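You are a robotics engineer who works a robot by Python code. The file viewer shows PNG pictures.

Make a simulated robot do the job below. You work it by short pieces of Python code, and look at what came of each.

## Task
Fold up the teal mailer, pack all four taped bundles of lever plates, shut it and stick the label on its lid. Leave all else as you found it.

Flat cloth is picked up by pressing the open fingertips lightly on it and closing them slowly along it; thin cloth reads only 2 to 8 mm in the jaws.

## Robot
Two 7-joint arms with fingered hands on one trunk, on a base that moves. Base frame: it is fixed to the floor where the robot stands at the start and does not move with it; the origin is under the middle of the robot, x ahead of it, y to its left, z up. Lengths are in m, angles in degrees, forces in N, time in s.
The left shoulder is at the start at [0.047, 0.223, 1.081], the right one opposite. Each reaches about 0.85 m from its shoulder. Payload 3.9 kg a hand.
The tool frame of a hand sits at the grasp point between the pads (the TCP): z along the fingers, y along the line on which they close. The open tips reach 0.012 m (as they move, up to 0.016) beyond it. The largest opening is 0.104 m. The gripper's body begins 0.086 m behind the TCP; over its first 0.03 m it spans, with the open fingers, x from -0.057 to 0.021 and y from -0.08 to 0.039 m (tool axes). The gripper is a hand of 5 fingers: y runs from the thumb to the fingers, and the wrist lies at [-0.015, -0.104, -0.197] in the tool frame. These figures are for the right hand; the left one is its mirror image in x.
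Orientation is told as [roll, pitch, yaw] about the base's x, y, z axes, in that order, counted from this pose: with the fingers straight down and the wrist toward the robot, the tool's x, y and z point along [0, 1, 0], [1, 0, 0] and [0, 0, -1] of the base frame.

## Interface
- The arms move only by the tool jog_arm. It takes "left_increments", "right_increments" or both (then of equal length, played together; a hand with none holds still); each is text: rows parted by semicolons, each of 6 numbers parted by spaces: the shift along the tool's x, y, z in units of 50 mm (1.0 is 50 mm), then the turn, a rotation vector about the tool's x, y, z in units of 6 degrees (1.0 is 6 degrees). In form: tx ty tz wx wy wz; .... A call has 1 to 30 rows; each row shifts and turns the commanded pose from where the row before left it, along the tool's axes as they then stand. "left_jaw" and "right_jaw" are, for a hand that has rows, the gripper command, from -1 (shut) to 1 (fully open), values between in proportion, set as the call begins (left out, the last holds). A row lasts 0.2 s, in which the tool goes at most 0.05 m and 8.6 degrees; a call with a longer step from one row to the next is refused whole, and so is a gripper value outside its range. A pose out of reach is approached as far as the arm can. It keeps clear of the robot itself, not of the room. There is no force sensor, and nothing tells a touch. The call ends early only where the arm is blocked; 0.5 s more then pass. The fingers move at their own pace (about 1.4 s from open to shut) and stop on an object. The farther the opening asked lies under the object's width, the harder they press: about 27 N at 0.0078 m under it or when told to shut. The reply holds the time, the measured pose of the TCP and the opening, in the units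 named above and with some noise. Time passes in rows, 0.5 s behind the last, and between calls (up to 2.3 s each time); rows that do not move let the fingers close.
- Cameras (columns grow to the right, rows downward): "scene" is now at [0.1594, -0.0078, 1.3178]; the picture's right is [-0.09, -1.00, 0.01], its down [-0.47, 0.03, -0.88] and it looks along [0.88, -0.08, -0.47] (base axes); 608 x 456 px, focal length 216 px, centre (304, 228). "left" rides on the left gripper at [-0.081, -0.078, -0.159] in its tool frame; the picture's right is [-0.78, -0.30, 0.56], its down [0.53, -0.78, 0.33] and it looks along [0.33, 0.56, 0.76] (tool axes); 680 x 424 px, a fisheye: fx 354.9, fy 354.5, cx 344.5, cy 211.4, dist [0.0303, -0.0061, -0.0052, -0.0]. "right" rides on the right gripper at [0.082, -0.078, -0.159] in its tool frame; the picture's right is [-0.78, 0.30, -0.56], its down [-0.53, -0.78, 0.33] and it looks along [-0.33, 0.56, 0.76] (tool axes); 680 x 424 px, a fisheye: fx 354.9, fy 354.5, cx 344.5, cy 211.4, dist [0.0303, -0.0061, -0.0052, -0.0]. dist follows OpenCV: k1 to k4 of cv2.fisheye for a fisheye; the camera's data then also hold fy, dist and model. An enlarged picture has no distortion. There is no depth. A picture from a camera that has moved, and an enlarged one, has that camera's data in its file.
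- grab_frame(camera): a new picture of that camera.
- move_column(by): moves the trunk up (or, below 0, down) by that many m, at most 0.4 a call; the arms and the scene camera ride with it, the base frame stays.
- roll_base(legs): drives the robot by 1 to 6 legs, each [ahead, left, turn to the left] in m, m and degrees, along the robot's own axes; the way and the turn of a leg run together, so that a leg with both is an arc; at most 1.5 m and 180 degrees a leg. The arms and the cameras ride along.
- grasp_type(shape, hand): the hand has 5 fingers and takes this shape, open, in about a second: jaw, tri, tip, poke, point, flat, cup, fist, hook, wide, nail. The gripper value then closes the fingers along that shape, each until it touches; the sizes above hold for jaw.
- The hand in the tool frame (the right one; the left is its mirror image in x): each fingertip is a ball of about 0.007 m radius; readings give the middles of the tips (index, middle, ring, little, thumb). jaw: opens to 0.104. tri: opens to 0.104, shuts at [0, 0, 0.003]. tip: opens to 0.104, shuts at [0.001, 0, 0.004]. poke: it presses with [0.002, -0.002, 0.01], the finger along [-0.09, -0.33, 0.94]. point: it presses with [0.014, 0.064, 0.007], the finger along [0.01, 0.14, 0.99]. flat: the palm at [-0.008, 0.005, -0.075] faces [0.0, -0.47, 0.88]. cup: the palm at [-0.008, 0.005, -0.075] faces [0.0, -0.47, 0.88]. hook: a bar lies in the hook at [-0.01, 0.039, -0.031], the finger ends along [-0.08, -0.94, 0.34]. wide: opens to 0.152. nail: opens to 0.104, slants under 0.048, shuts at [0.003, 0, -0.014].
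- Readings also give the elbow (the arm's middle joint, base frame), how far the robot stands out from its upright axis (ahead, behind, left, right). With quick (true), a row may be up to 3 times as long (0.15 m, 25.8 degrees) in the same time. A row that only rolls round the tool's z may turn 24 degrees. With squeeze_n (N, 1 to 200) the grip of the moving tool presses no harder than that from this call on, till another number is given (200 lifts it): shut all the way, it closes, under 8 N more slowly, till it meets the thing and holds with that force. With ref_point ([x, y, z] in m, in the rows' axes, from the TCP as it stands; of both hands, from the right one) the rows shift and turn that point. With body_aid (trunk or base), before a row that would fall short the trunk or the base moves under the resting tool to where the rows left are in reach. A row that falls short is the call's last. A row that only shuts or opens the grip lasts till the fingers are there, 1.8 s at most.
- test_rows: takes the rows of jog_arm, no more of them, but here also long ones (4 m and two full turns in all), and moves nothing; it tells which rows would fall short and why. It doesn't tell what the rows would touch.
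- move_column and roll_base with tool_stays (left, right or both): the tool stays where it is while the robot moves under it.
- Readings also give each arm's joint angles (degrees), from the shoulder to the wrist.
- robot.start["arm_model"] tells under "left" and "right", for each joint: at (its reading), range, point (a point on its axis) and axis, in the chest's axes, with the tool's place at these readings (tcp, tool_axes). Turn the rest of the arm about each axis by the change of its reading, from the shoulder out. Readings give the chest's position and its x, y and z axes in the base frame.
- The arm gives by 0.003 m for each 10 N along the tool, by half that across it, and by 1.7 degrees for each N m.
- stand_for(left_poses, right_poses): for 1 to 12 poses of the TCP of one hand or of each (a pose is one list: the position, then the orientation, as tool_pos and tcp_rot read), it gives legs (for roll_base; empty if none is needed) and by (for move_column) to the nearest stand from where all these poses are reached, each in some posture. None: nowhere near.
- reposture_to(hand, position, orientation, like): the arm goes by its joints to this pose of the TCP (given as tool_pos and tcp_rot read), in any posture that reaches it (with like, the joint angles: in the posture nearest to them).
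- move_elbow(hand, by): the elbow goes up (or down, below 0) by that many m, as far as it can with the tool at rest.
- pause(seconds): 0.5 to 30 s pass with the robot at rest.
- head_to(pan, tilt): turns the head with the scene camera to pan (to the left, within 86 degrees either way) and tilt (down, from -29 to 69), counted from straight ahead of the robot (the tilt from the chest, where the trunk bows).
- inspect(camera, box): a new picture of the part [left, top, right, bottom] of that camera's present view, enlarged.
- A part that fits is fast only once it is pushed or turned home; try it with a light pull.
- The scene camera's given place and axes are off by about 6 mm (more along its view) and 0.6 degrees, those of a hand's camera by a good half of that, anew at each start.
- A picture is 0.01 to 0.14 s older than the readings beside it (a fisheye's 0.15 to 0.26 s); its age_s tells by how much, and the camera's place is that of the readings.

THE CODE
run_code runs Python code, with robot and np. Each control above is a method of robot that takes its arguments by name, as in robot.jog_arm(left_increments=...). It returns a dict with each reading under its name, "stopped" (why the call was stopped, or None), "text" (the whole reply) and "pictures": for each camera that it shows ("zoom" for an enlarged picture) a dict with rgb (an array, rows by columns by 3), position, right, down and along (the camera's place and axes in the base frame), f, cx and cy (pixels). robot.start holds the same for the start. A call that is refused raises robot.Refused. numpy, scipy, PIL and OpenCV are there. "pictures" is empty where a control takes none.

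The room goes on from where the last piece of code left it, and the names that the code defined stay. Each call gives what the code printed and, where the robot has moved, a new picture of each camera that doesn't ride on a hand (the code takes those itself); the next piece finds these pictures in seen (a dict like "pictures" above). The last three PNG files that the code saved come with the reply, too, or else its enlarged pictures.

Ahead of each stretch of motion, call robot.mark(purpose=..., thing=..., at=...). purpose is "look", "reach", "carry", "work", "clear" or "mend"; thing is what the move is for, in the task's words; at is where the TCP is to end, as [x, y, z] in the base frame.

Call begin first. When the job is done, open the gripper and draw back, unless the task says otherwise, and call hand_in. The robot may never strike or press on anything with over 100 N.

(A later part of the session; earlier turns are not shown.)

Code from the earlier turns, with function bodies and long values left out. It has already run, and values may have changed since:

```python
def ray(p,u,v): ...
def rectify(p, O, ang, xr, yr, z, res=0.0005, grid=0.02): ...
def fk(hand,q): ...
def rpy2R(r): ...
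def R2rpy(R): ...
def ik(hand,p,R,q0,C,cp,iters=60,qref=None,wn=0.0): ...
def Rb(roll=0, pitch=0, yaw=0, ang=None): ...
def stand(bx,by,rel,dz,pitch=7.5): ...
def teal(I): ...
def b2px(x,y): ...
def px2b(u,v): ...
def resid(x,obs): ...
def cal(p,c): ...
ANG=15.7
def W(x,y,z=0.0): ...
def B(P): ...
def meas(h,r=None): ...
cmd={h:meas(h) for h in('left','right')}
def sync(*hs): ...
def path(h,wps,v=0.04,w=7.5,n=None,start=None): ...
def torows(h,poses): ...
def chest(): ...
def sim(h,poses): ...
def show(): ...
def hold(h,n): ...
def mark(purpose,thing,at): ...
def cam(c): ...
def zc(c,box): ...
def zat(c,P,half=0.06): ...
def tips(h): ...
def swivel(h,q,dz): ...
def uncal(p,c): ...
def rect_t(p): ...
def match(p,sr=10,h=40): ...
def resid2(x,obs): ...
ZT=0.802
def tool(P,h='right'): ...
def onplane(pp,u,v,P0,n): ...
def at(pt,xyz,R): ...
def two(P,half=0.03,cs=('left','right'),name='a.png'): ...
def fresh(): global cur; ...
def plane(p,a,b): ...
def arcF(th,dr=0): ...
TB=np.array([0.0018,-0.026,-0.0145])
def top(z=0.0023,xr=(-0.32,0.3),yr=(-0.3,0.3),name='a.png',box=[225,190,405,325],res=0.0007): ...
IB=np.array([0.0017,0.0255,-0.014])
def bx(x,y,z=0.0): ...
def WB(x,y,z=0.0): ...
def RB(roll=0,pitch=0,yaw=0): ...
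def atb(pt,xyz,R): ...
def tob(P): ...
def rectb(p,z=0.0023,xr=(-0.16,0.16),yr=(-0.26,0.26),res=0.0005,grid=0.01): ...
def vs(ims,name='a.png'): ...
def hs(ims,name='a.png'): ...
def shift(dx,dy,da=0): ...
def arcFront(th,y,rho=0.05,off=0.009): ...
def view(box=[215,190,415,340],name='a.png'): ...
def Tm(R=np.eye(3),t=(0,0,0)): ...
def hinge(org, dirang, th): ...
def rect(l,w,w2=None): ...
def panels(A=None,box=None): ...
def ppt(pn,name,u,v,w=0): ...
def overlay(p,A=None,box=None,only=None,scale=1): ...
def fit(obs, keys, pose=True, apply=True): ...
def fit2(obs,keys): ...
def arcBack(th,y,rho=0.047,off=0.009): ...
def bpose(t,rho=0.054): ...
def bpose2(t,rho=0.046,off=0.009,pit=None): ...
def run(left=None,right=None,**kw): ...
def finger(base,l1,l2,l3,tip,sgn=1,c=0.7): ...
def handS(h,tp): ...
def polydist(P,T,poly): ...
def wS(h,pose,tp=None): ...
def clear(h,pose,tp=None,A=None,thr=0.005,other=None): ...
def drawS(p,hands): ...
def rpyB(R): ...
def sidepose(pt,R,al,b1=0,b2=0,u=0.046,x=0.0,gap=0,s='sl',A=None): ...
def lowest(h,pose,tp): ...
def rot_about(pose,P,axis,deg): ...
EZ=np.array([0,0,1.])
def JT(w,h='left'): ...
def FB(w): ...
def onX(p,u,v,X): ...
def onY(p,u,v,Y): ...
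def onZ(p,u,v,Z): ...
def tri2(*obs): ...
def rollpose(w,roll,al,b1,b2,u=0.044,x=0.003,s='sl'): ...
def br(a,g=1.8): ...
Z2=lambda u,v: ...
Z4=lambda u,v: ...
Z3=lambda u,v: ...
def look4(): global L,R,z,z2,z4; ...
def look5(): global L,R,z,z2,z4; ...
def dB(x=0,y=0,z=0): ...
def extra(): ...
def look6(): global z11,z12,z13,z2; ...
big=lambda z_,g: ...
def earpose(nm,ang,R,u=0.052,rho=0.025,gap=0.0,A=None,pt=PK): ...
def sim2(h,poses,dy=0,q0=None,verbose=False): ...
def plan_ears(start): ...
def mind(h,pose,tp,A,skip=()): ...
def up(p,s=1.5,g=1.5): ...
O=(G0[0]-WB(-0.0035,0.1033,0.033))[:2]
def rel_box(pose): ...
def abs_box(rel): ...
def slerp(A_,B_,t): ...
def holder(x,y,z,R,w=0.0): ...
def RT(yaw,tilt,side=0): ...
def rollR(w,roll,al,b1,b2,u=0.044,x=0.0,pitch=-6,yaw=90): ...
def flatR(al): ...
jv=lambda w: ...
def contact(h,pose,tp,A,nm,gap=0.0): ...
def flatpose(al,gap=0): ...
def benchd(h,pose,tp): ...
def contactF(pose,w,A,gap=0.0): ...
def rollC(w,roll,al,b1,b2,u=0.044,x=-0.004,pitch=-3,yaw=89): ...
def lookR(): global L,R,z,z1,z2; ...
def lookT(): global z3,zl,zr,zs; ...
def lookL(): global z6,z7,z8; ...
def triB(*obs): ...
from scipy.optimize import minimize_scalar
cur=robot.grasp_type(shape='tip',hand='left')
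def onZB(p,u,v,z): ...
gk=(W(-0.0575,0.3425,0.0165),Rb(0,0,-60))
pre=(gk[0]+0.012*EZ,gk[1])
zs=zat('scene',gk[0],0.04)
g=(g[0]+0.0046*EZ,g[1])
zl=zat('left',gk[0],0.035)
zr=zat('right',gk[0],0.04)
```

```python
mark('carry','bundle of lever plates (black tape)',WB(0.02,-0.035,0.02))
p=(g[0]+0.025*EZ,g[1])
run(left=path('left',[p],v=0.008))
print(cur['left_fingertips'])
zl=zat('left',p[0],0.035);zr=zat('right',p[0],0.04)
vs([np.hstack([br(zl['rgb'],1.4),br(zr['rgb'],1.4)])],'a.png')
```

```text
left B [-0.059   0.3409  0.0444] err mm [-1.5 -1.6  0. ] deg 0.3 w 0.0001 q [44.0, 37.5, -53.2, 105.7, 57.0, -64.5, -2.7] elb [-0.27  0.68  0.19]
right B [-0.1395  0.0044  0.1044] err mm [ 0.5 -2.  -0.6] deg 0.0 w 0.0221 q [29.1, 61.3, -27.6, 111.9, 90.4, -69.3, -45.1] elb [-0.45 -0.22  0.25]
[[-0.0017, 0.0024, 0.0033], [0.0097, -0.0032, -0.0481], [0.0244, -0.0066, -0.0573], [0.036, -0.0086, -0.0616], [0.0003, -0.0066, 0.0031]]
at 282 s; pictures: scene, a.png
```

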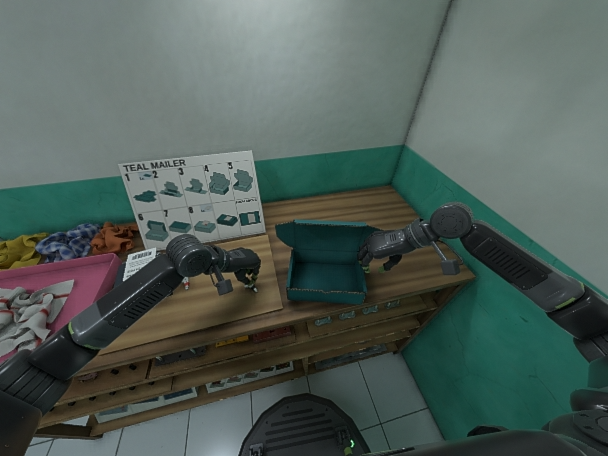

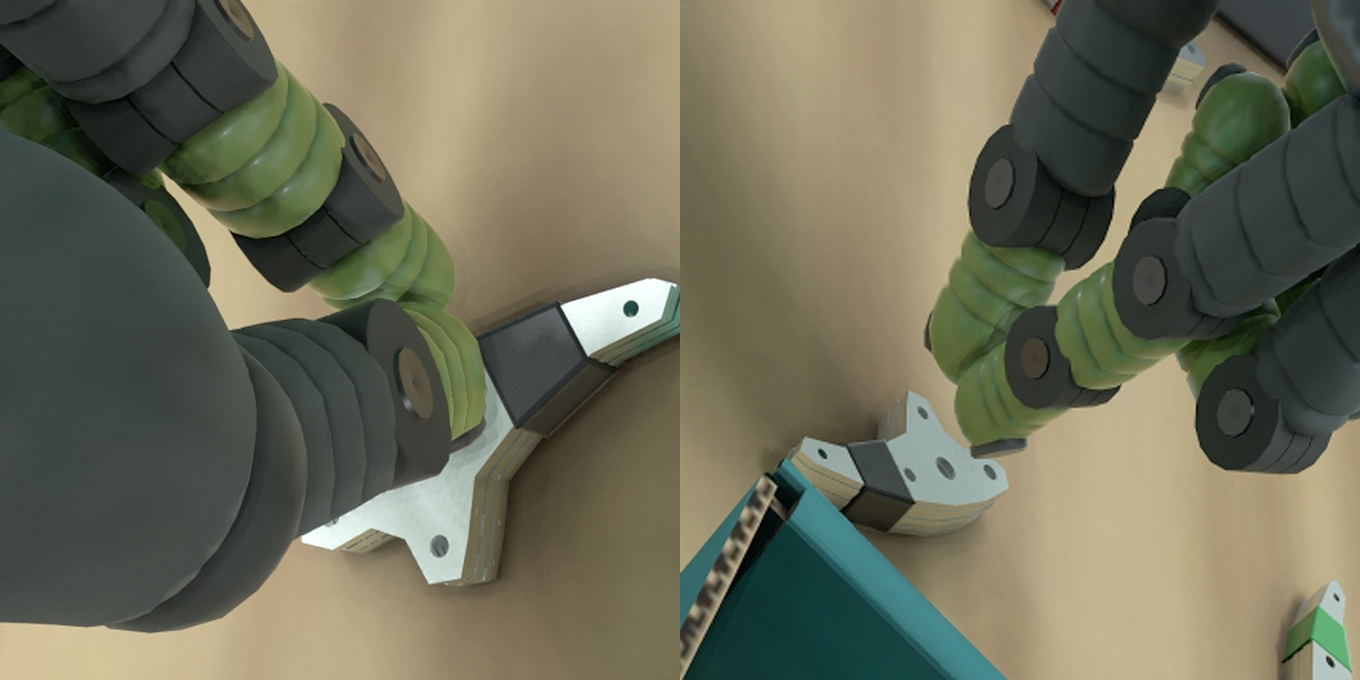

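```python
print(TB,IB)
mark('mend','bundle of lever plates (black tape)',gk[0])
cur=robot.grasp_type(shape='nail',hand='left');print(cur['left_fingertips'],cur['left_gripper_width'])
zl=zat('left',gk[0],0.045);zs=zat('scene',gk[0],0.045)
vs([np.hstack([np.asarray(rectify(p,O,ANG,(-0.10,-0.01),(0.30,0.39),ZT+0.0138,res=0.00015,grid=0.01)) for p in(zs,zl)])],'a.png');show()
```

```text
[ 0.0018 -0.026  -0.0145] [ 0.0017  0.0255 -0.014 ]
[[0.0006, 0.0545, 0.0043], [0.0097, -0.0032, -0.0481], [0.0241, -0.0075, -0.0552], [0.0355, -0.007, -0.0635], [0.0002, -0.0555, 0.0035]] 0.0957
left B [-0.0588  0.341   0.0441] err mm [-1.3 -1.5 -0.3] deg 0.3 w 0.0957 q [43.9, 37.5, -53.2, 105.6, 57.0, -64.5, -2.7] elb [-0.27  0.68  0.19]
right B [-0.1394  0.0044  0.1044] err mm [ 0.6 -2.1 -0.6] deg 0.0 w 0.0221 q [29.1, 61.3, -27.6, 111.9, 90.4, -69.3, -45.1] elb [-0.45 -0.22  0.25]
at 283 s; pictures: scene, a.png
```

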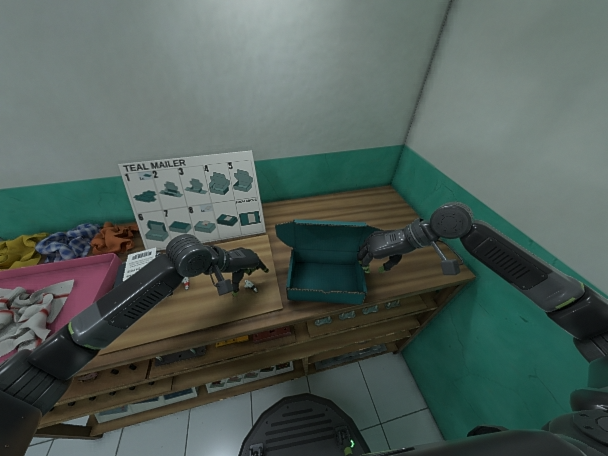

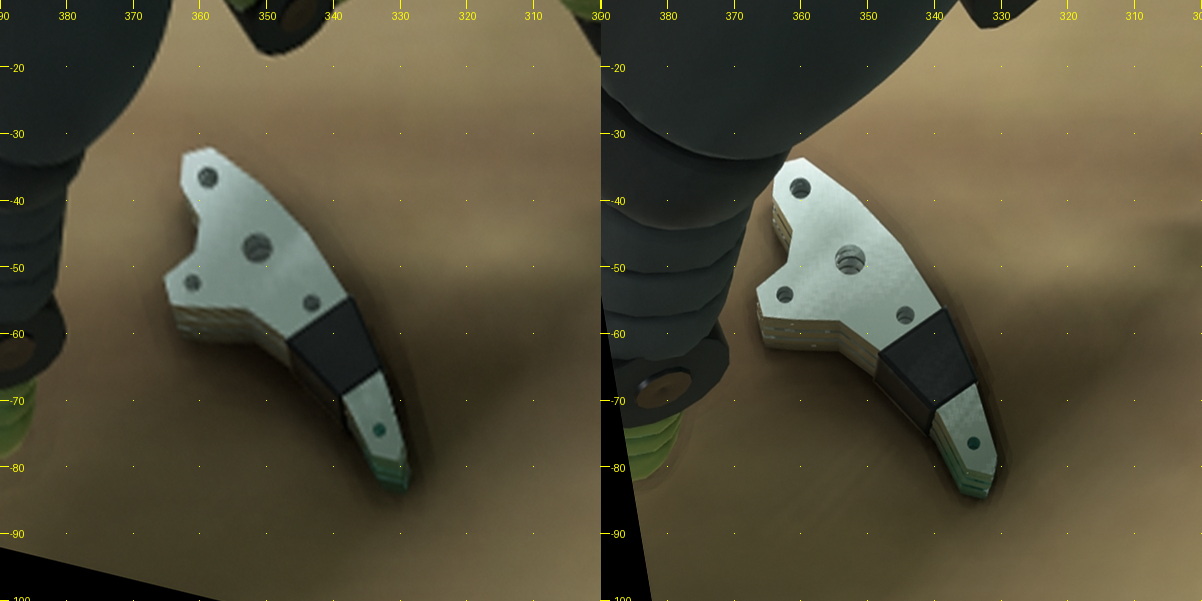

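```python
NL=np.array([-0.002,0,-0.0143])
def nailpose(x,y,zball,yaw,roll=0,pitch=0): 
    R_=Rb(roll,pitch,yaw);return (W(x,y,zball)-R_@NL,R_)
gk=nailpose(-0.0568,0.3437,0.015,-57)
mark('reach','bundle of lever plates (black tape)',gk[0])
run(left=path('left',[(gk[0]+0.03*EZ,gk[1])],n=4)+path('left',[(gk[0]+0.006*EZ,gk[1])],n=3,start=(gk[0]+0.03*EZ,gk[1])),left_jaw=jv(0.025))
print(cur['left_fingertips'],[B(t).round(4) for t in tips('left')[[0,4]]])
Pk=W(-0.0568,0.3437,0.012)
zl=zat('left',Pk,0.03);zr=zat('right',Pk,0.035);zs=zat('scene',Pk,0.035)
vs([np.hstack([br(zl['rgb'],1.4),br(zr['rgb'],1.4)])],'a.png');vs([up(zs,1.5,1.3)],'b.png')
```

```text
left B [-0.0555  0.3436  0.0071] err mm [-0.3 -1.2  0.4] deg 0.2 w 0.0253 q [40.5, 36.6, -54.2, 102.4, 52.8, -60.3, -1.9] elb [-0.28  0.68  0.18]
right B [-0.1395  0.0044  0.1044] err mm [ 0.5 -2.  -0.6] deg 0.0 w 0.0221 q [29.1, 61.3, -27.6, 111.9, 90.4, -69.3, -45.1] elb [-0.45 -0.22  0.25]
[[-0.0036, 0.0169, -0.0142], [0.0097, -0.0032, -0.0481], [0.0241, -0.0075, -0.0552], [0.0359, -0.0076, -0.062], [-0.0021, -0.0205, -0.0159]] [array([-0.0493,  0.3274,  0.0212]), array([-0.0683,  0.3596,  0.0231])]
at 285 s; pictures: scene, a.png, b.png
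```

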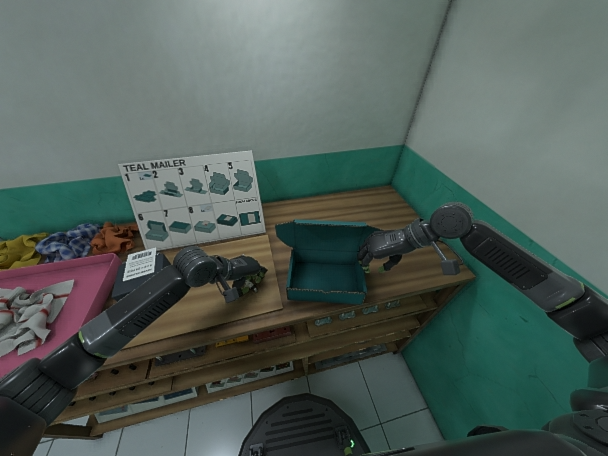

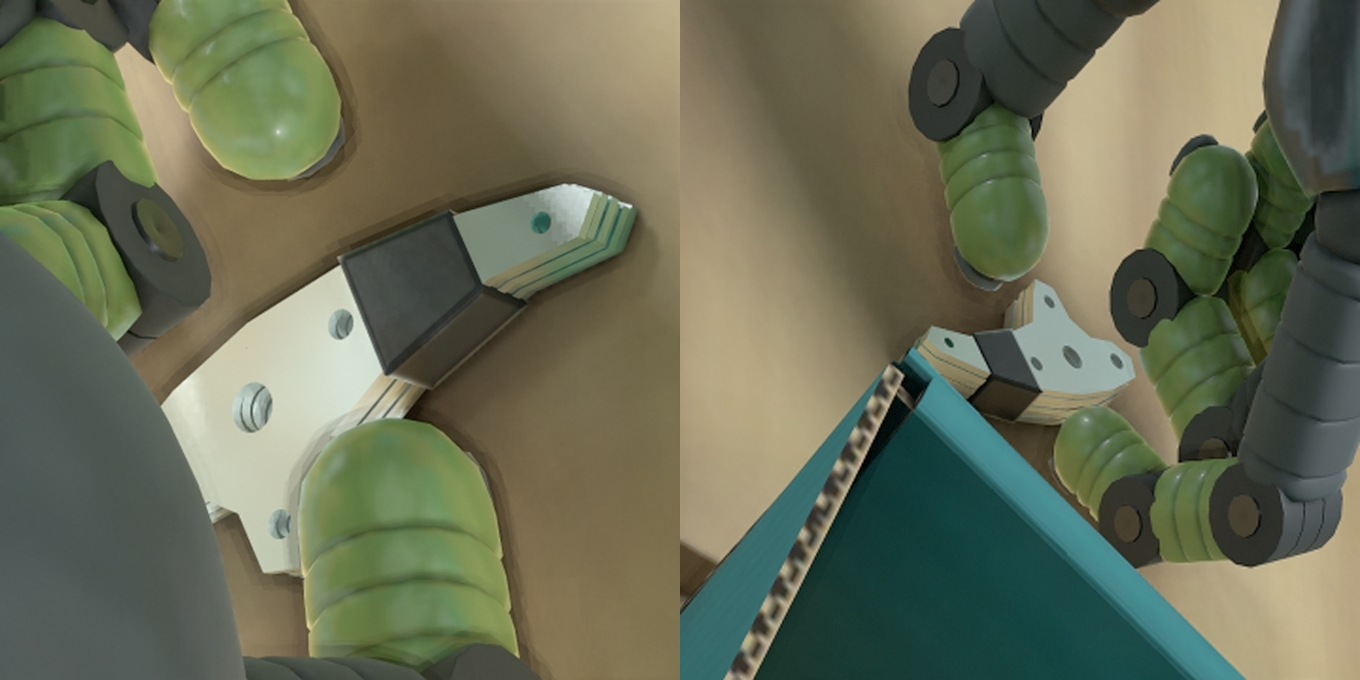

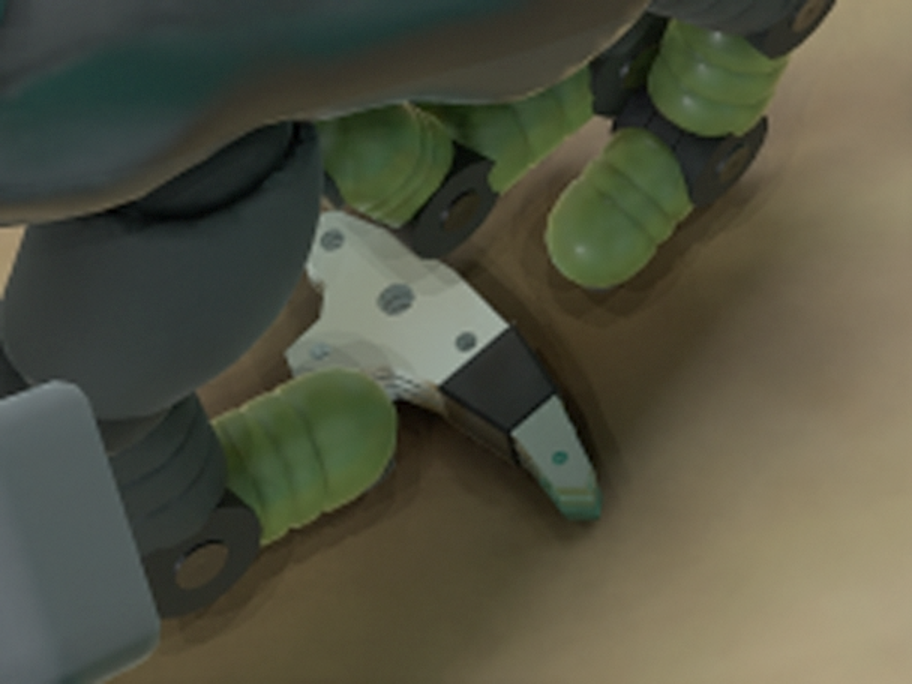

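```python
g=(gk[0]-0.001*EZ,gk[1])
run(left=path('left',[g],n=2))
print([B(t).round(4) for t in tips('left')[[0,4]]])
run(left=[g],left_jaw=-1,squeeze_n=5)
print(cur['left_fingertips'])
zl=zat('left',Pk,0.03);zr=zat('right',Pk,0.035);zs=zat('scene',Pk,0.035)
vs([np.hstack([br(zl['rgb'],1.4),br(zr['rgb'],1.4)])],'a.png');vs([up(zs,1.5,1.3)],'b.png')
```

```text
left B [-0.0566  0.3434  0.0005] err mm [-1.4 -1.4  0.8] deg 0.2 w 0.0253 q [39.9, 36.5, -54.4, 101.9, 52.4, -59.5, -2.2] elb [-0.29  0.68  0.18]
right B [-0.1395  0.0044  0.1044] err mm [ 0.5 -2.  -0.6] deg 0.0 w 0.0221 q [29.1, 61.3, -27.6, 111.9, 90.4, -69.3, -45.1] elb [-0.45 -0.22  0.25]
[array([-0.0473,  0.3252,  0.0149]), array([-0.0697,  0.36  ,  0.0167])]
left B [-0.0569  0.3438  0.0004] err mm [-1.7 -1.   0.7] deg 0.2 w 0.0091 q [39.9, 36.6, -54.4, 101.9, 52.5, -59.5, -2.2] elb [-0.29  0.68  0.18]
right B [-0.1396  0.0044  0.1044] err mm [ 0.4 -2.  -0.6] deg 0.0 w 0.0221 q [29.1, 61.3, -27.6, 111.9, 90.4, -69.3, -45.1] elb [-0.45 -0.22  0.25]
[[-0.0024, 0.0109, -0.014], [0.0085, -0.0029, -0.0498], [0.0247, -0.0069, -0.0583], [0.0366, -0.0074, -0.0631], [-0.0027, -0.0148, -0.015]]
at 287 s; pictures: scene, a.png, b.png
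```

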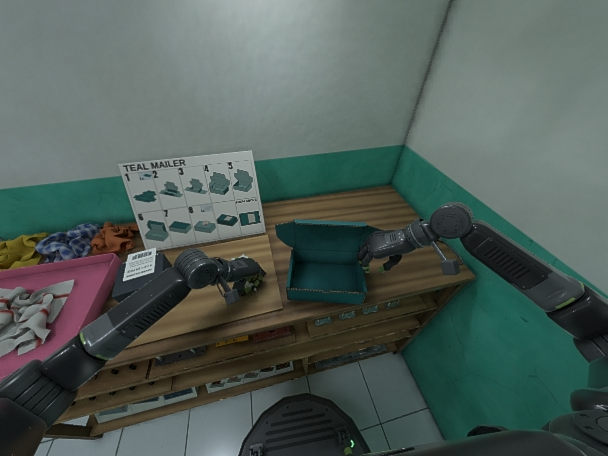

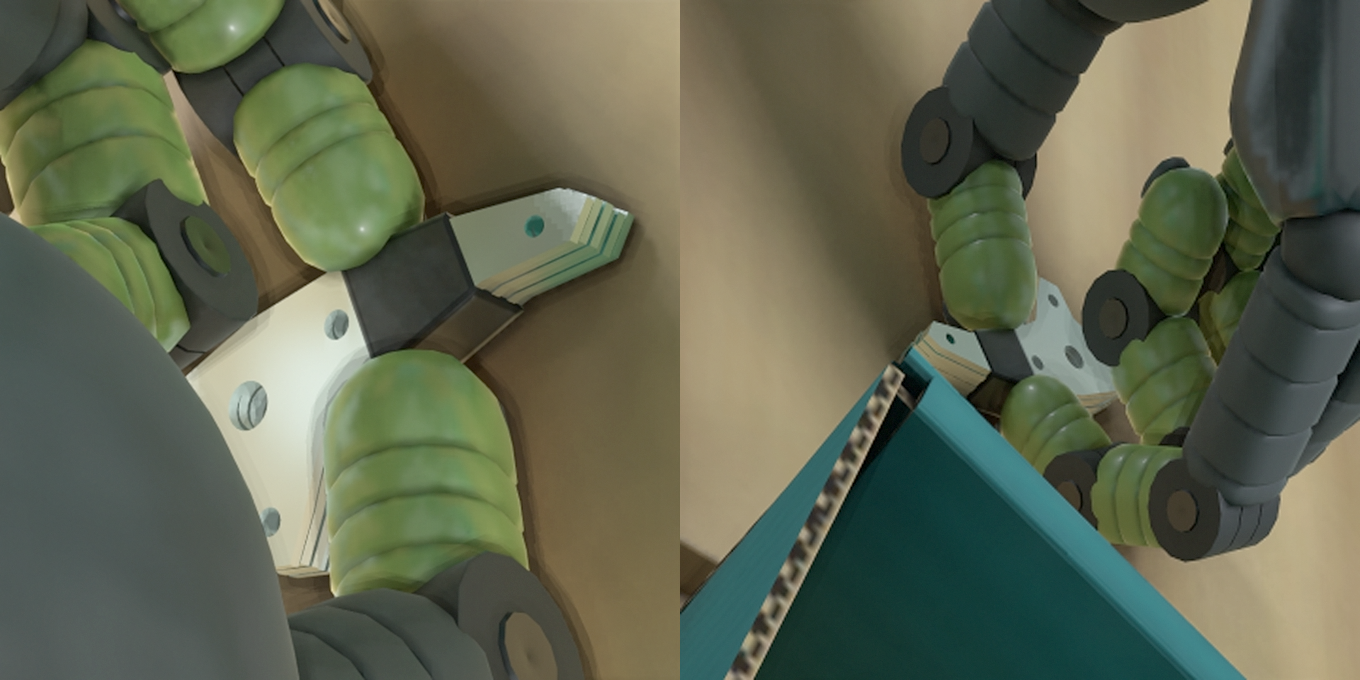

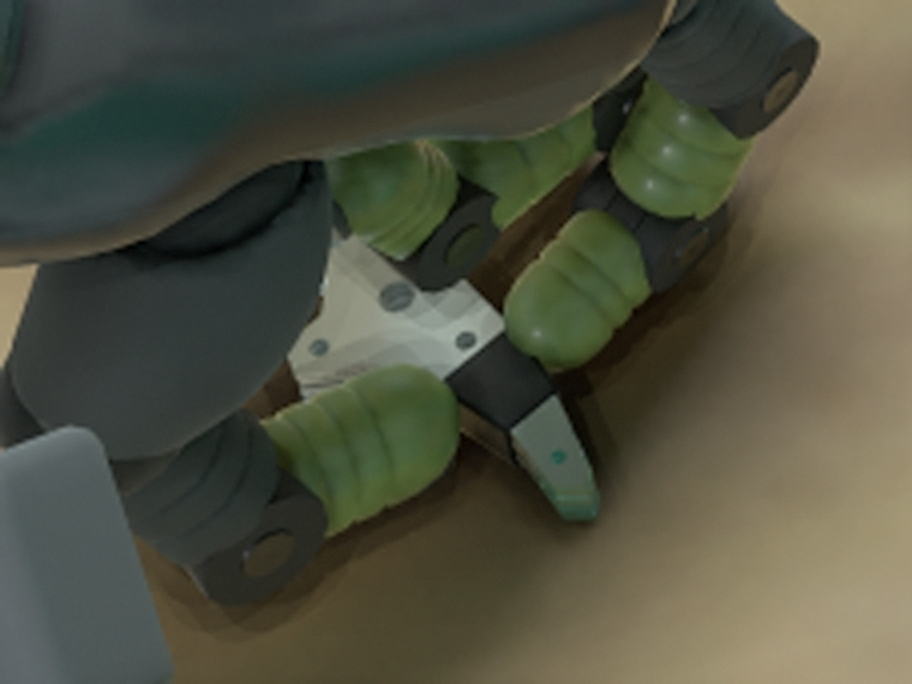

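```python
mark('carry','bundle of lever plates (black tape)',WB(0.02,-0.035,0.0))
p=(g[0]+0.03*EZ,g[1])
run(left=path('left',[p],v=0.008))
print(cur['left_fingertips'])
Pk2=Pk+0.03*EZ
zl=zat('left',Pk2,0.035);zr=zat('right',Pk2,0.04);zs=zat('scene',Pk2,0.035)
vs([np.hstack([br(zl['rgb'],1.4),br(zr['rgb'],1.4)])],'a.png');vs([up(zs,1.5,1.3)],'b.png')
```

```text
left B [-0.0554  0.3442  0.0294] err mm [-0.3 -0.6 -0.3] deg 0.3 w 0.0081 q [42.2, 37.1, -53.3, 104.6, 54.0, -63.1, -0.5] elb [-0.28  0.68  0.19]
right B [-0.1394  0.0044  0.1044] err mm [ 0.6 -2.1 -0.6] deg 0.0 w 0.0221 q [29.1, 61.3, -27.6, 111.9, 90.4, -69.3, -45.1] elb [-0.45 -0.22  0.25]
[[-0.0042, 0.0101, -0.0128], [0.0077, -0.002, -0.0574], [0.0255, -0.0061, -0.0644], [0.0371, -0.006, -0.0691], [-0.0027, -0.0148, -0.015]]
at 289 s; pictures: scene, a.png, b.png
```

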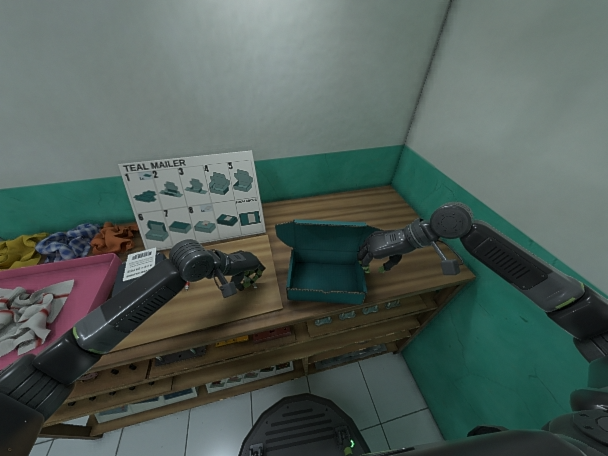

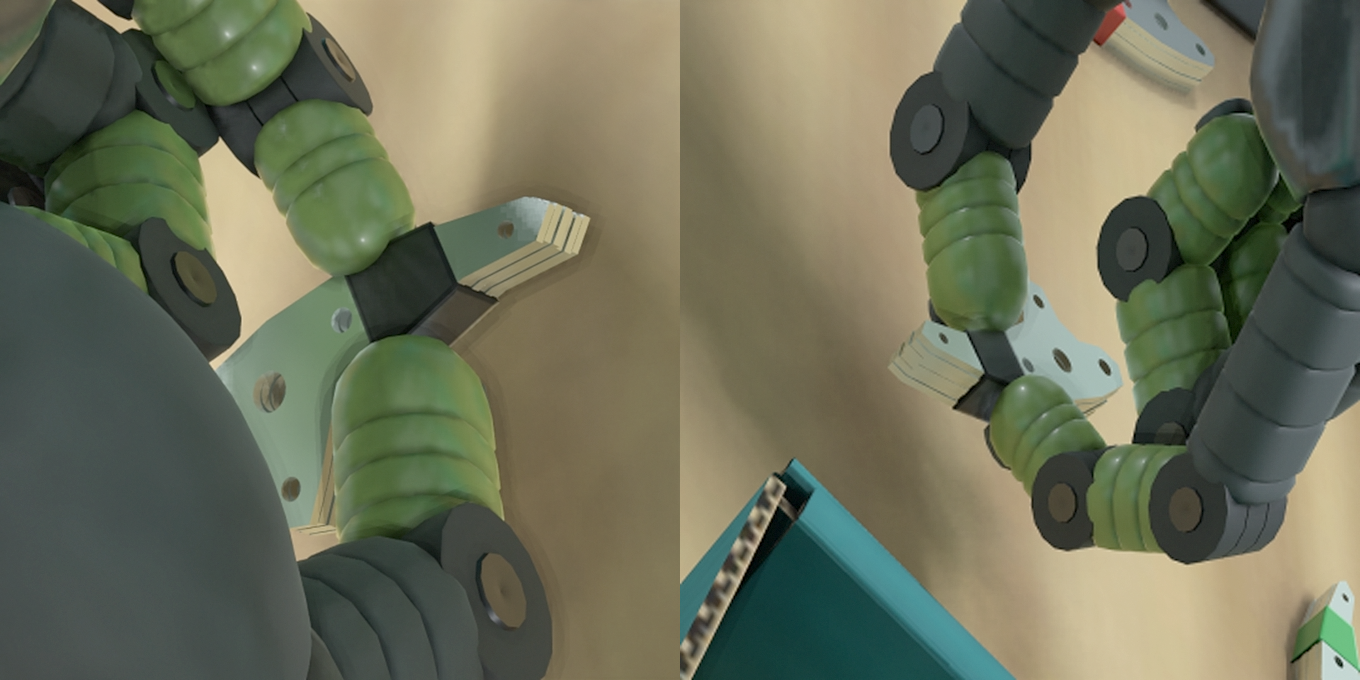

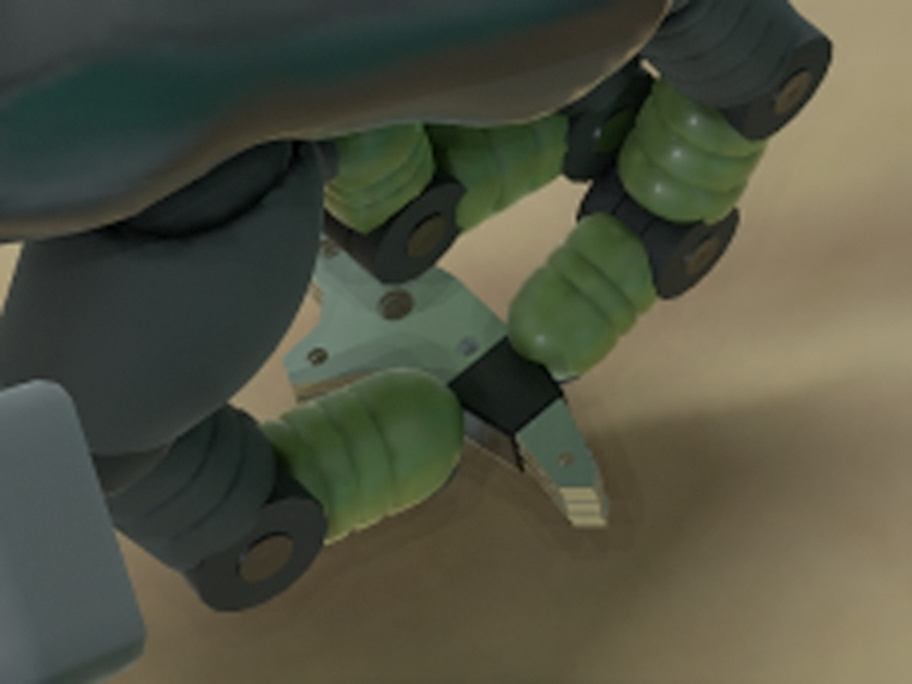

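```python
pm,Rm=cmd['left']
for nm,r,s in(('iDIP',(383,503),(708,255)),('iPIP',(505,508),(795,90)),('tIP',(247,128),(265,557))):
    Pq,e=triB((zr,*r),(zs,s[0]/1.5,s[1]/1.5));print(nm,(Rm.T@(W(*Pq)-pm)).round(4),e)
S,N=handS('left',cur['left_fingertips'])
for s,n in zip(S,N):
    if n[0] in 'it':print(n,s.round(3))
```

```text
iDIP [-0.012   0.0304 -0.0126] [0.3, 0.3]
iPIP [-0.0136  0.0461 -0.0324] [0.1, 0.1]
tIP [-0.0104 -0.0329 -0.0183] [0.1, 0.1]
i1 [-0.008  0.034 -0.079  0.011]
i1 [-0.007  0.036 -0.065  0.01 ]
i1 [-0.007  0.039 -0.051  0.009]
i1 [-0.006  0.041 -0.038  0.008]
i2 [-0.006  0.041 -0.038  0.008]
i2 [-0.006  0.033 -0.028  0.008]
i2 [-0.005  0.026 -0.018  0.008]
i3 [-0.005  0.026 -0.018  0.008]
i3 [-0.005  0.018 -0.015  0.007]
i3 [-0.004  0.01  -0.013  0.007]
t1 [-0.006 -0.03  -0.112  0.018]
t1 [-0.005 -0.037 -0.094  0.016]
t1 [-0.005 -0.044 -0.076  0.015]
t1 [-0.004 -0.051 -0.058  0.014]
t2 [-0.004 -0.051 -0.058  0.011]
t2 [-0.004 -0.046 -0.047  0.01 ]
t2 [-0.004 -0.041 -0.036  0.01 ]
t2 [-0.003 -0.037 -0.025  0.009]
t3 [-0.003 -0.037 -0.025  0.008]
t3 [-0.003 -0.026 -0.02   0.008]
t3 [-0.003 -0.015 -0.015  0.007]
at 289 s; pictures: none, as the robot has not moved
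```

```python
pts=np.array([(-32,358.5),(-33,362.5),(-37.5,363),(-43,360),(-47.5,361),(-51.5,365.5),(-56,364.5),(-56.5,353),(-61,346.5),(-69.5,338.5),(-78.5,333.5),(-79.5,330),(-76,329),(-66,333),(-54.5,338),(-44.5,344),(-38,350.5)])/1000-[-0.0568,0.3437]
c_,s_=np.cos(np.radians(33)),np.sin(np.radians(33));OUT=pts@np.array([[c_,-s_],[s_,c_]])
OUTD=np.concatenate([np.linspace(a,b,4) for a,b in zip(OUT,np.roll(OUT,-1,0))]);print(OUT.round(4))
def NT(w): 
    t=np.array(cur['left_fingertips']);t[0]=[-0.003,w/2+0.007,-0.0143];t[4]=[-0.0025,-w/2-0.008,-0.015];return t
_wS0=wS
def wSn(pose,w):
    S,N=handS('left',NT(w));S=S.copy()
    for i,n in enumerate(N):
        if n in('i2','i3'):S[i,1]+=0.003;S[i,2]+=0.004*(S[i,1]>w/2+0.012)
        if n=='t3':S[i,2]+=0.004*(S[i,1]<-w/2-0.012)
    return S[:,:3]@pose[1].T+pose[0],S[:,3],N
def dn(pose,w,skipbase=True):
    P,r,N=wSn(pose,w);best=(1,'')
    for k,(T,poly) in PN.items():
        if k.startswith('slot') or k.startswith('e') or (skipbase and k=='base'):continue
        d=polydist(P,T,poly)-r;i=d.argmin()
        if d[i]<best[0]:best=(float(d[i]),k+'-'+N[i])
    return best
PN=panels()
def placepose(x,y,zball,yaw,roll=0,pitch=0): R_=RB(roll,pitch,yaw);return atb(NL,(x,y,zball),R_)
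feas=[]
for ya in(-100,-85,-70,-55,-40,-25,-10,5):
    rows=[]
    for x in np.arange(0.03,-0.041,-0.01):
        s=''
        for y in np.arange(0.07,-0.081,-0.01):
            d=dn(placepose(x,y,0.013,ya,0,-6 if ya<-30 else 0),0.024)[0];s+='#' if d>0.006 else '.'
            if d>0.006:feas.append((x,y,ya))
        rows.append('%5.2f '%x+s)
    print(ya);print('\n'.join(r for r in rows if '#' in r))
```

```text
[[ 0.0289 -0.0011]
 [ 0.0302  0.0028]
 [ 0.0267  0.0057]
 [ 0.0205  0.0062]
 [ 0.0172  0.0094]
 [ 0.0163  0.0154]
 [ 0.012   0.017 ]
 [ 0.0053  0.0076]
 [-0.002   0.0046]
 [-0.0135  0.0026]
 [-0.0238  0.0033]
 [-0.0265  0.0009]
 [-0.0241 -0.0019]
 [-0.0135 -0.004 ]
 [-0.0012 -0.006 ]
 [ 0.0105 -0.0064]
 [ 0.0195 -0.0045]]
-100
-0.02 .....#..........
-0.03 .....######.....
-85
 0.01 .....#..........
-0.00 .....######.....
-0.01 .....######.....
-0.02 .....######.....
-0.03 .....######.....
-70
-0.00 .....######.....
-0.01 .....######.....
-0.02 .....######.....
-55
-0.00 ....#######.....
-0.01 ....#######.....
-40
-0.00 ...#########....
-25

-10

5
at 289 s; pictures: none, as the robot has not moved
```

```python
def carrycheck(P,w=0.012,oth=None,thr=0.01):
    for p in P:
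        d=dn(p,w);s=''
        if oth is not None:
            A_,r,N=wSn(p,w);Q,s_,M=oth;D=np.linalg.norm(A_[:,None]-Q[None],axis=2)-r[:,None]-s_[None]
            if D.min()<0.02:s='OTHER %.0f'%(D.min()*1000)
        if d[0]<thr or s:print(tob(p[0]+p[1]@NL).round(3),round(d[0]*1000),d[1],s)
pk=placepose(-0.003,-0.042,0.0135,-40,0,-5)
p0=cmd['left']
wp=[(p0[0]+0.05*EZ+dB(-0.004,-0.012,0),slerp(p0[1],pk[1],0.2)),placepose(-0.035,0.14,0.116,-38,0,-6),placepose(-0.03,0.06,0.114,-40,0,-8),placepose(-0.016,-0.015,0.09,-40,0,-8),placepose(-0.004,-0.04,0.05,-40,0,-6),pk]
PL=path('left',wp,v=[0.016,0.024,0.024,0.022,0.016,0.012])
pr=(WB(-0.07,-0.185,0.125),RB(6,-12,66))
PR=path('right',[pr],v=0.02)
carrycheck(PL,oth=wS('right',pr));print(len(PL));sim2('left',PL);sim2('right',PR)
```

```text
[-0.003 -0.042  0.03 ] 9 f-t1 
[-0.003 -0.042  0.019] 9 f-t1 
[-0.003 -0.042  0.013] 9 f-t1 
21
left n 21 end q [ 46.   0. -69.  83.  26. -61.  18.] maxerr 0.0002 q4 83.0 112.0 q6min -74.0 elbow Y min 0.475 z min 0.154
right n 6 end q [ -1. 109. -29. 132. 103.  -7. -34.] maxerr 0.0002 q4 114.0 132.0 q6min -67.0 elbow Y min -0.260 z min 0.251
at 289 s; pictures: none, as the robot has not moved
```

```python
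pr=(WB(-0.055,-0.175,0.115),RB(12,-6,55));PR=path('right',[pr],v=0.02)
carrycheck(PL,oth=wS('right',pr),thr=0.005);sim2('right',PR)
mark('carry','bundle of lever plates (black tape)',pk[0])
run(left=PL[:-2],right=PR)
print(cur['left_fingertips'][0],cur['left_fingertips'][4])
Pk2=cmd['left'][0]+cmd['left'][1]@NL
zl=zat('left',Pk2,0.045);zr=zat('right',Pk2,0.06)
vs([np.hstack([br(zl['rgb'],1.8),br(zr['rgb'],1.8)])],'a.png')
```

```text
right n 6 end q [ -8. 104. -22. 128. 103.  -7. -22.] maxerr 0.0002 q4 113.0 128.0 q6min -66.0 elbow Y min -0.257 z min 0.250
left B [-0.1035  0.0847  0.017 ] err mm [-2.2 -1.6  0.8] deg 0.1 w 0.008 q [45.9, 0.4, -67.6, 86.5, 25.7, -64.0, 18.2] elb [-0.25  0.48  0.16]
right B [-0.1966 -0.0267  0.1146] err mm [-1.  -2.2 -0.4] deg 0.2 w 0.0221 q [-5.1, 103.9, -25.0, 128.5, 107.2, -7.1, -26.2] elb [-0.52 -0.25  0.45]
[-0.0042, 0.0101, -0.0128] [-0.0027, -0.0148, -0.015]
at 294 s; pictures: scene, a.png
```

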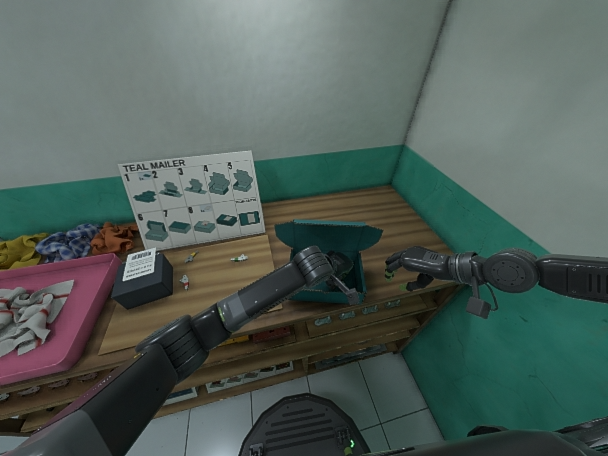

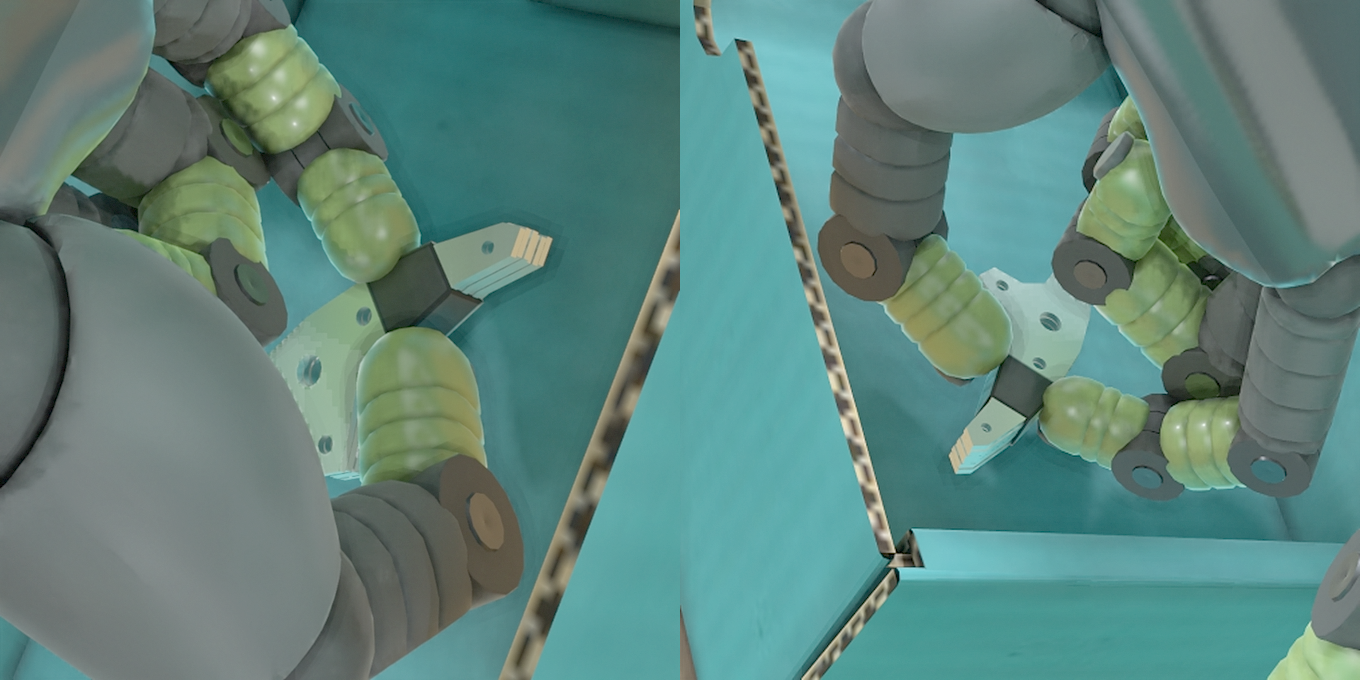

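```python
zg=zat('scene',W(0.057,0.372,0.0138),0.04);zrd=zat('scene',W(0.004,0.533,0.0138),0.05);zy=zat('scene',W(0.10,0.527,0.0138),0.045)
def rect_(p,c,h=0.04,res=0.00018,z=0.0138): return np.asarray(rectify(p,O,ANG,(c[0]-h,c[0]+h),(c[1]-h,c[1]+h),ZT+z,res=res,grid=0.01))
vs([np.hstack([rect_(zg,(0.057,0.372))[:444,:444],rect_(zrd,(0.004,0.535))[:444,:444],rect_(zy,(0.10,0.527))[:444,:444]])],'a.png')
zd=zc('scene',[100,225,215,315]);vs([up(zd,2,1.3)],'b.png')
```

```text
at 294 s; pictures: a.png, b.png
```

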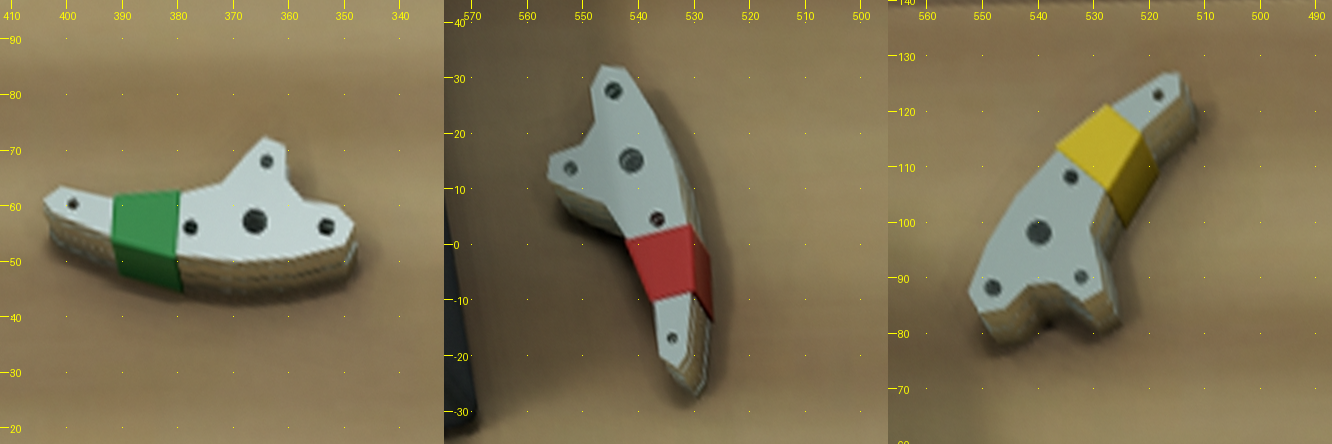

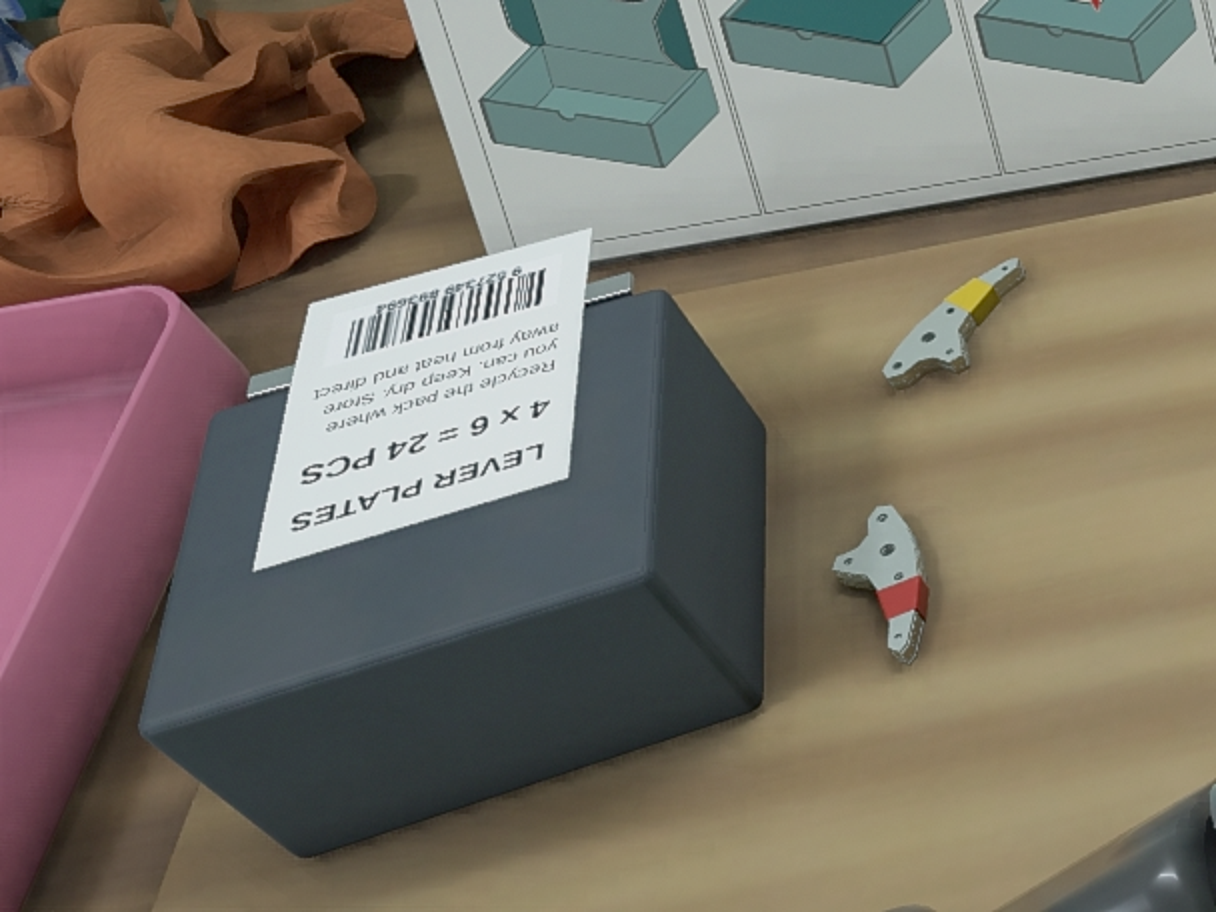

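```python
def vert(p,ub,vb,ut,vt,zb=0.0064):
    Pb=onZB(p,ub,vb,zb);o,d=ray(p,ut,vt);s=minimize_scalar(lambda h:np.linalg.norm(np.cross(d,W(Pb[0],Pb[1],h)-o)));return Pb,round(s.x,4),round(s.fun,4)
for b_,t_ in(((763,708),(650,577)),((303,857),(140,735)),((767,430),(668,292))):
    print(vert(zd,b_[0]/2,b_[1]/2,t_[0]/2,t_[1]/2))
for zt in(0.075,0.08):
    print(zt,[onZB(zd,u/2,v/2,zt)[:2] for u,v in[(650,577),(140,735),(668,292),(213,412)]])
    print(' label',[onZB(zd,u/2,v/2,zt+0.003)[:2] for u,v in[(568,478),(253,571),(592,228),(310,302)]],'bar',[onZB(zd,u/2,v/2,zt+0.002)[:2] for u,v in[(633,273),(248,377)]])
print('card foot',[onZB(zd,u/2,v/2,0.0)[:2] for u,v in[(487,252),(800,219),(1210,160)]],'tray',onZB(zd,165/2,288/2,0.06))
```

```text
(array([-0.0271,  0.5723,  0.0064]), np.float64(0.0774), np.float64(0.0001))
(array([-0.0449,  0.6881,  0.0064]), np.float64(0.0771), np.float64(0.0009))
(array([0.0774, 0.589 , 0.0064]), np.float64(0.0771), np.float64(0.0003))
0.075 [array([-0.0253,  0.5738]), array([-0.044 ,  0.6904]), array([0.0796, 0.59  ]), array([0.0633, 0.7081])]
 label [array([0.0119, 0.6012]), array([-0.0001,  0.6765]), array([0.1094, 0.6164]), array([0.0981, 0.6916])] bar [array([0.0881, 0.6007]), array([0.0727, 0.7009])]
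0.08 [array([-0.0291,  0.5708]), array([-0.0477,  0.6863]), array([0.0747, 0.5869]), array([0.0586, 0.7039])]
 label [array([0.0076, 0.598 ]), array([-0.0042,  0.6725]), array([0.1042, 0.613 ]), array([0.093 , 0.6875])] bar [array([0.0831, 0.5975]), array([0.0679, 0.6967])]
card foot [array([0.1873, 0.7021]), array([0.1773, 0.5976]), array([0.1718, 0.4568])] tray [0.1333 0.7521 0.06  ]
at 294 s; pictures: none, as the robot has not moved
```

```python
pk2=(pk[0]-0.001*EZ,pk[1])
run(left=path('left',[pk2],n=2),quiet=True)
mark('clear','bundle of lever plates (black tape)',pk[0]+0.08*EZ)
run(left=[pk2],left_jaw=jv(0.025),squeeze_n=200,quiet=True)
gg=nailpose(0.0565,0.3778,0.015,-6)
wp=[placepose(-0.004,-0.04,0.05,-40,0,-6),placepose(-0.018,-0.005,0.085,-36,0,-8),placepose(-0.035,0.07,0.103,-25,0,-6),placepose(-0.035,0.16,0.10,-10,0,-3),(gg[0]+W(-0.025,-0.015,0.06)-W(0,0,0),gg[1]),(gg[0]+0.02*EZ,gg[1])]
PL=path('left',wp,v=[0.02,0.03,0.04,0.04,0.04,0.025])
carrycheck(PL,w=0.025,thr=0.008);sim2('left',PL)
mark('reach','bundle of lever plates (green tape)',gg[0])
run(left=PL)
Pg=W(0.0565,0.3778,0.0138)
zl=zat('left',Pg,0.045);zs=zat('scene',WB(0,0,0.01),0.1)
vs([np.hstack([rect_(zl,(0.057,0.372))[:444,:444],rect_(zg,(0.057,0.372))[:444,:444]])],'a.png');vs([overlay(zs,scale=1.5,only=['base','s','f','b'])],'b.png')
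print([B(t).round(4) for t in tips('left')[[0,4]]])
```

```text
[-0.003 -0.042  0.022] 5 f-t1 
left n 15 end q [ 43.  25. -47.  88.  21. -74.  42.] maxerr 0.0001 q4 85.0 115.0 q6min -84.0 elbow Y min 0.475 z min 0.159
left B [0.0546 0.3773 0.0206] err mm [-2.1 -2.5 -0.1] deg 0.3 w 0.0248 q [43.1, 24.1, -46.5, 89.4, 21.0, -74.9, 41.8] elb [-0.26  0.61  0.17]
right B [-0.1959 -0.0265  0.115 ] err mm [-0.2 -2.   0. ] deg 0.2 w 0.0221 q [-4.9, 103.7, -25.0, 128.5, 107.4, -7.3, -26.4] elb [-0.52 -0.25  0.45]
[array([0.074 , 0.3731, 0.0335]), array([0.0337, 0.3773, 0.0357])]
at 300 s; pictures: scene, a.png, b.png
```

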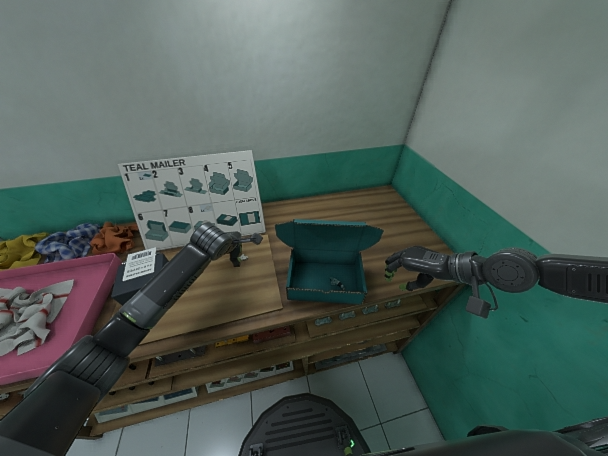

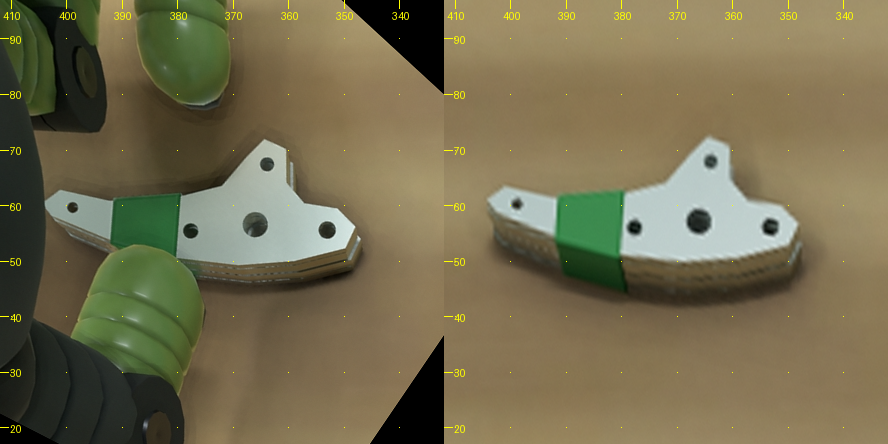

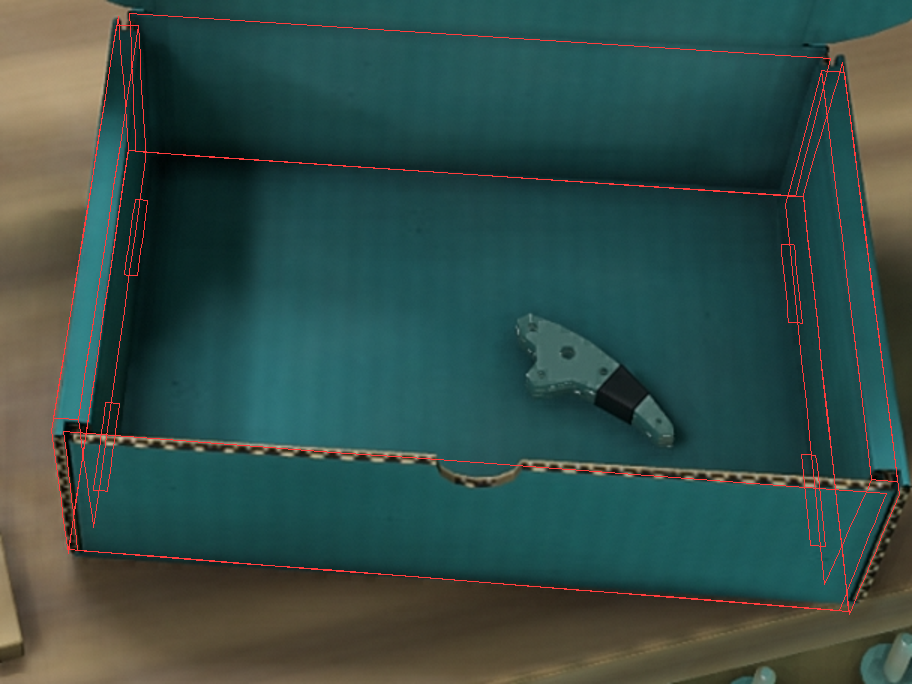

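```python
def onZb(p,u,v,z): o,d=ray(p,u,v);return tob(o+d*(ZT+z-o[2])/d[2])
def outline(x,y,ang): c_,s_=np.cos(np.radians(ang)),np.sin(np.radians(ang));return OUTD@np.array([[c_,s_],[-s_,c_]])+[x,y]
h_=onZb(zs,532/1.5,327/1.5,0.0096);t_=onZb(zs,662/1.5,423/1.5,0.0096);s_=onZb(zs,603/1.5,371/1.5,0.0096)
angk=np.degrees(np.arctan2(*(h_-t_)[[1,0]]));print(s_,angk)
placed=[outline(s_[0],s_[1],angk)]
from matplotlib.path import Path as MP
```

```text
[-0.004  -0.0415  0.0096] 52.08034236031426
Traceback (most recent call last):
  File "code223", line 7, in <module>
    from matplotlib.path import Path as MP
ModuleNotFoundError: No module named 'matplotlib'
at 300 s; pictures: none, as the robot has not moved
```

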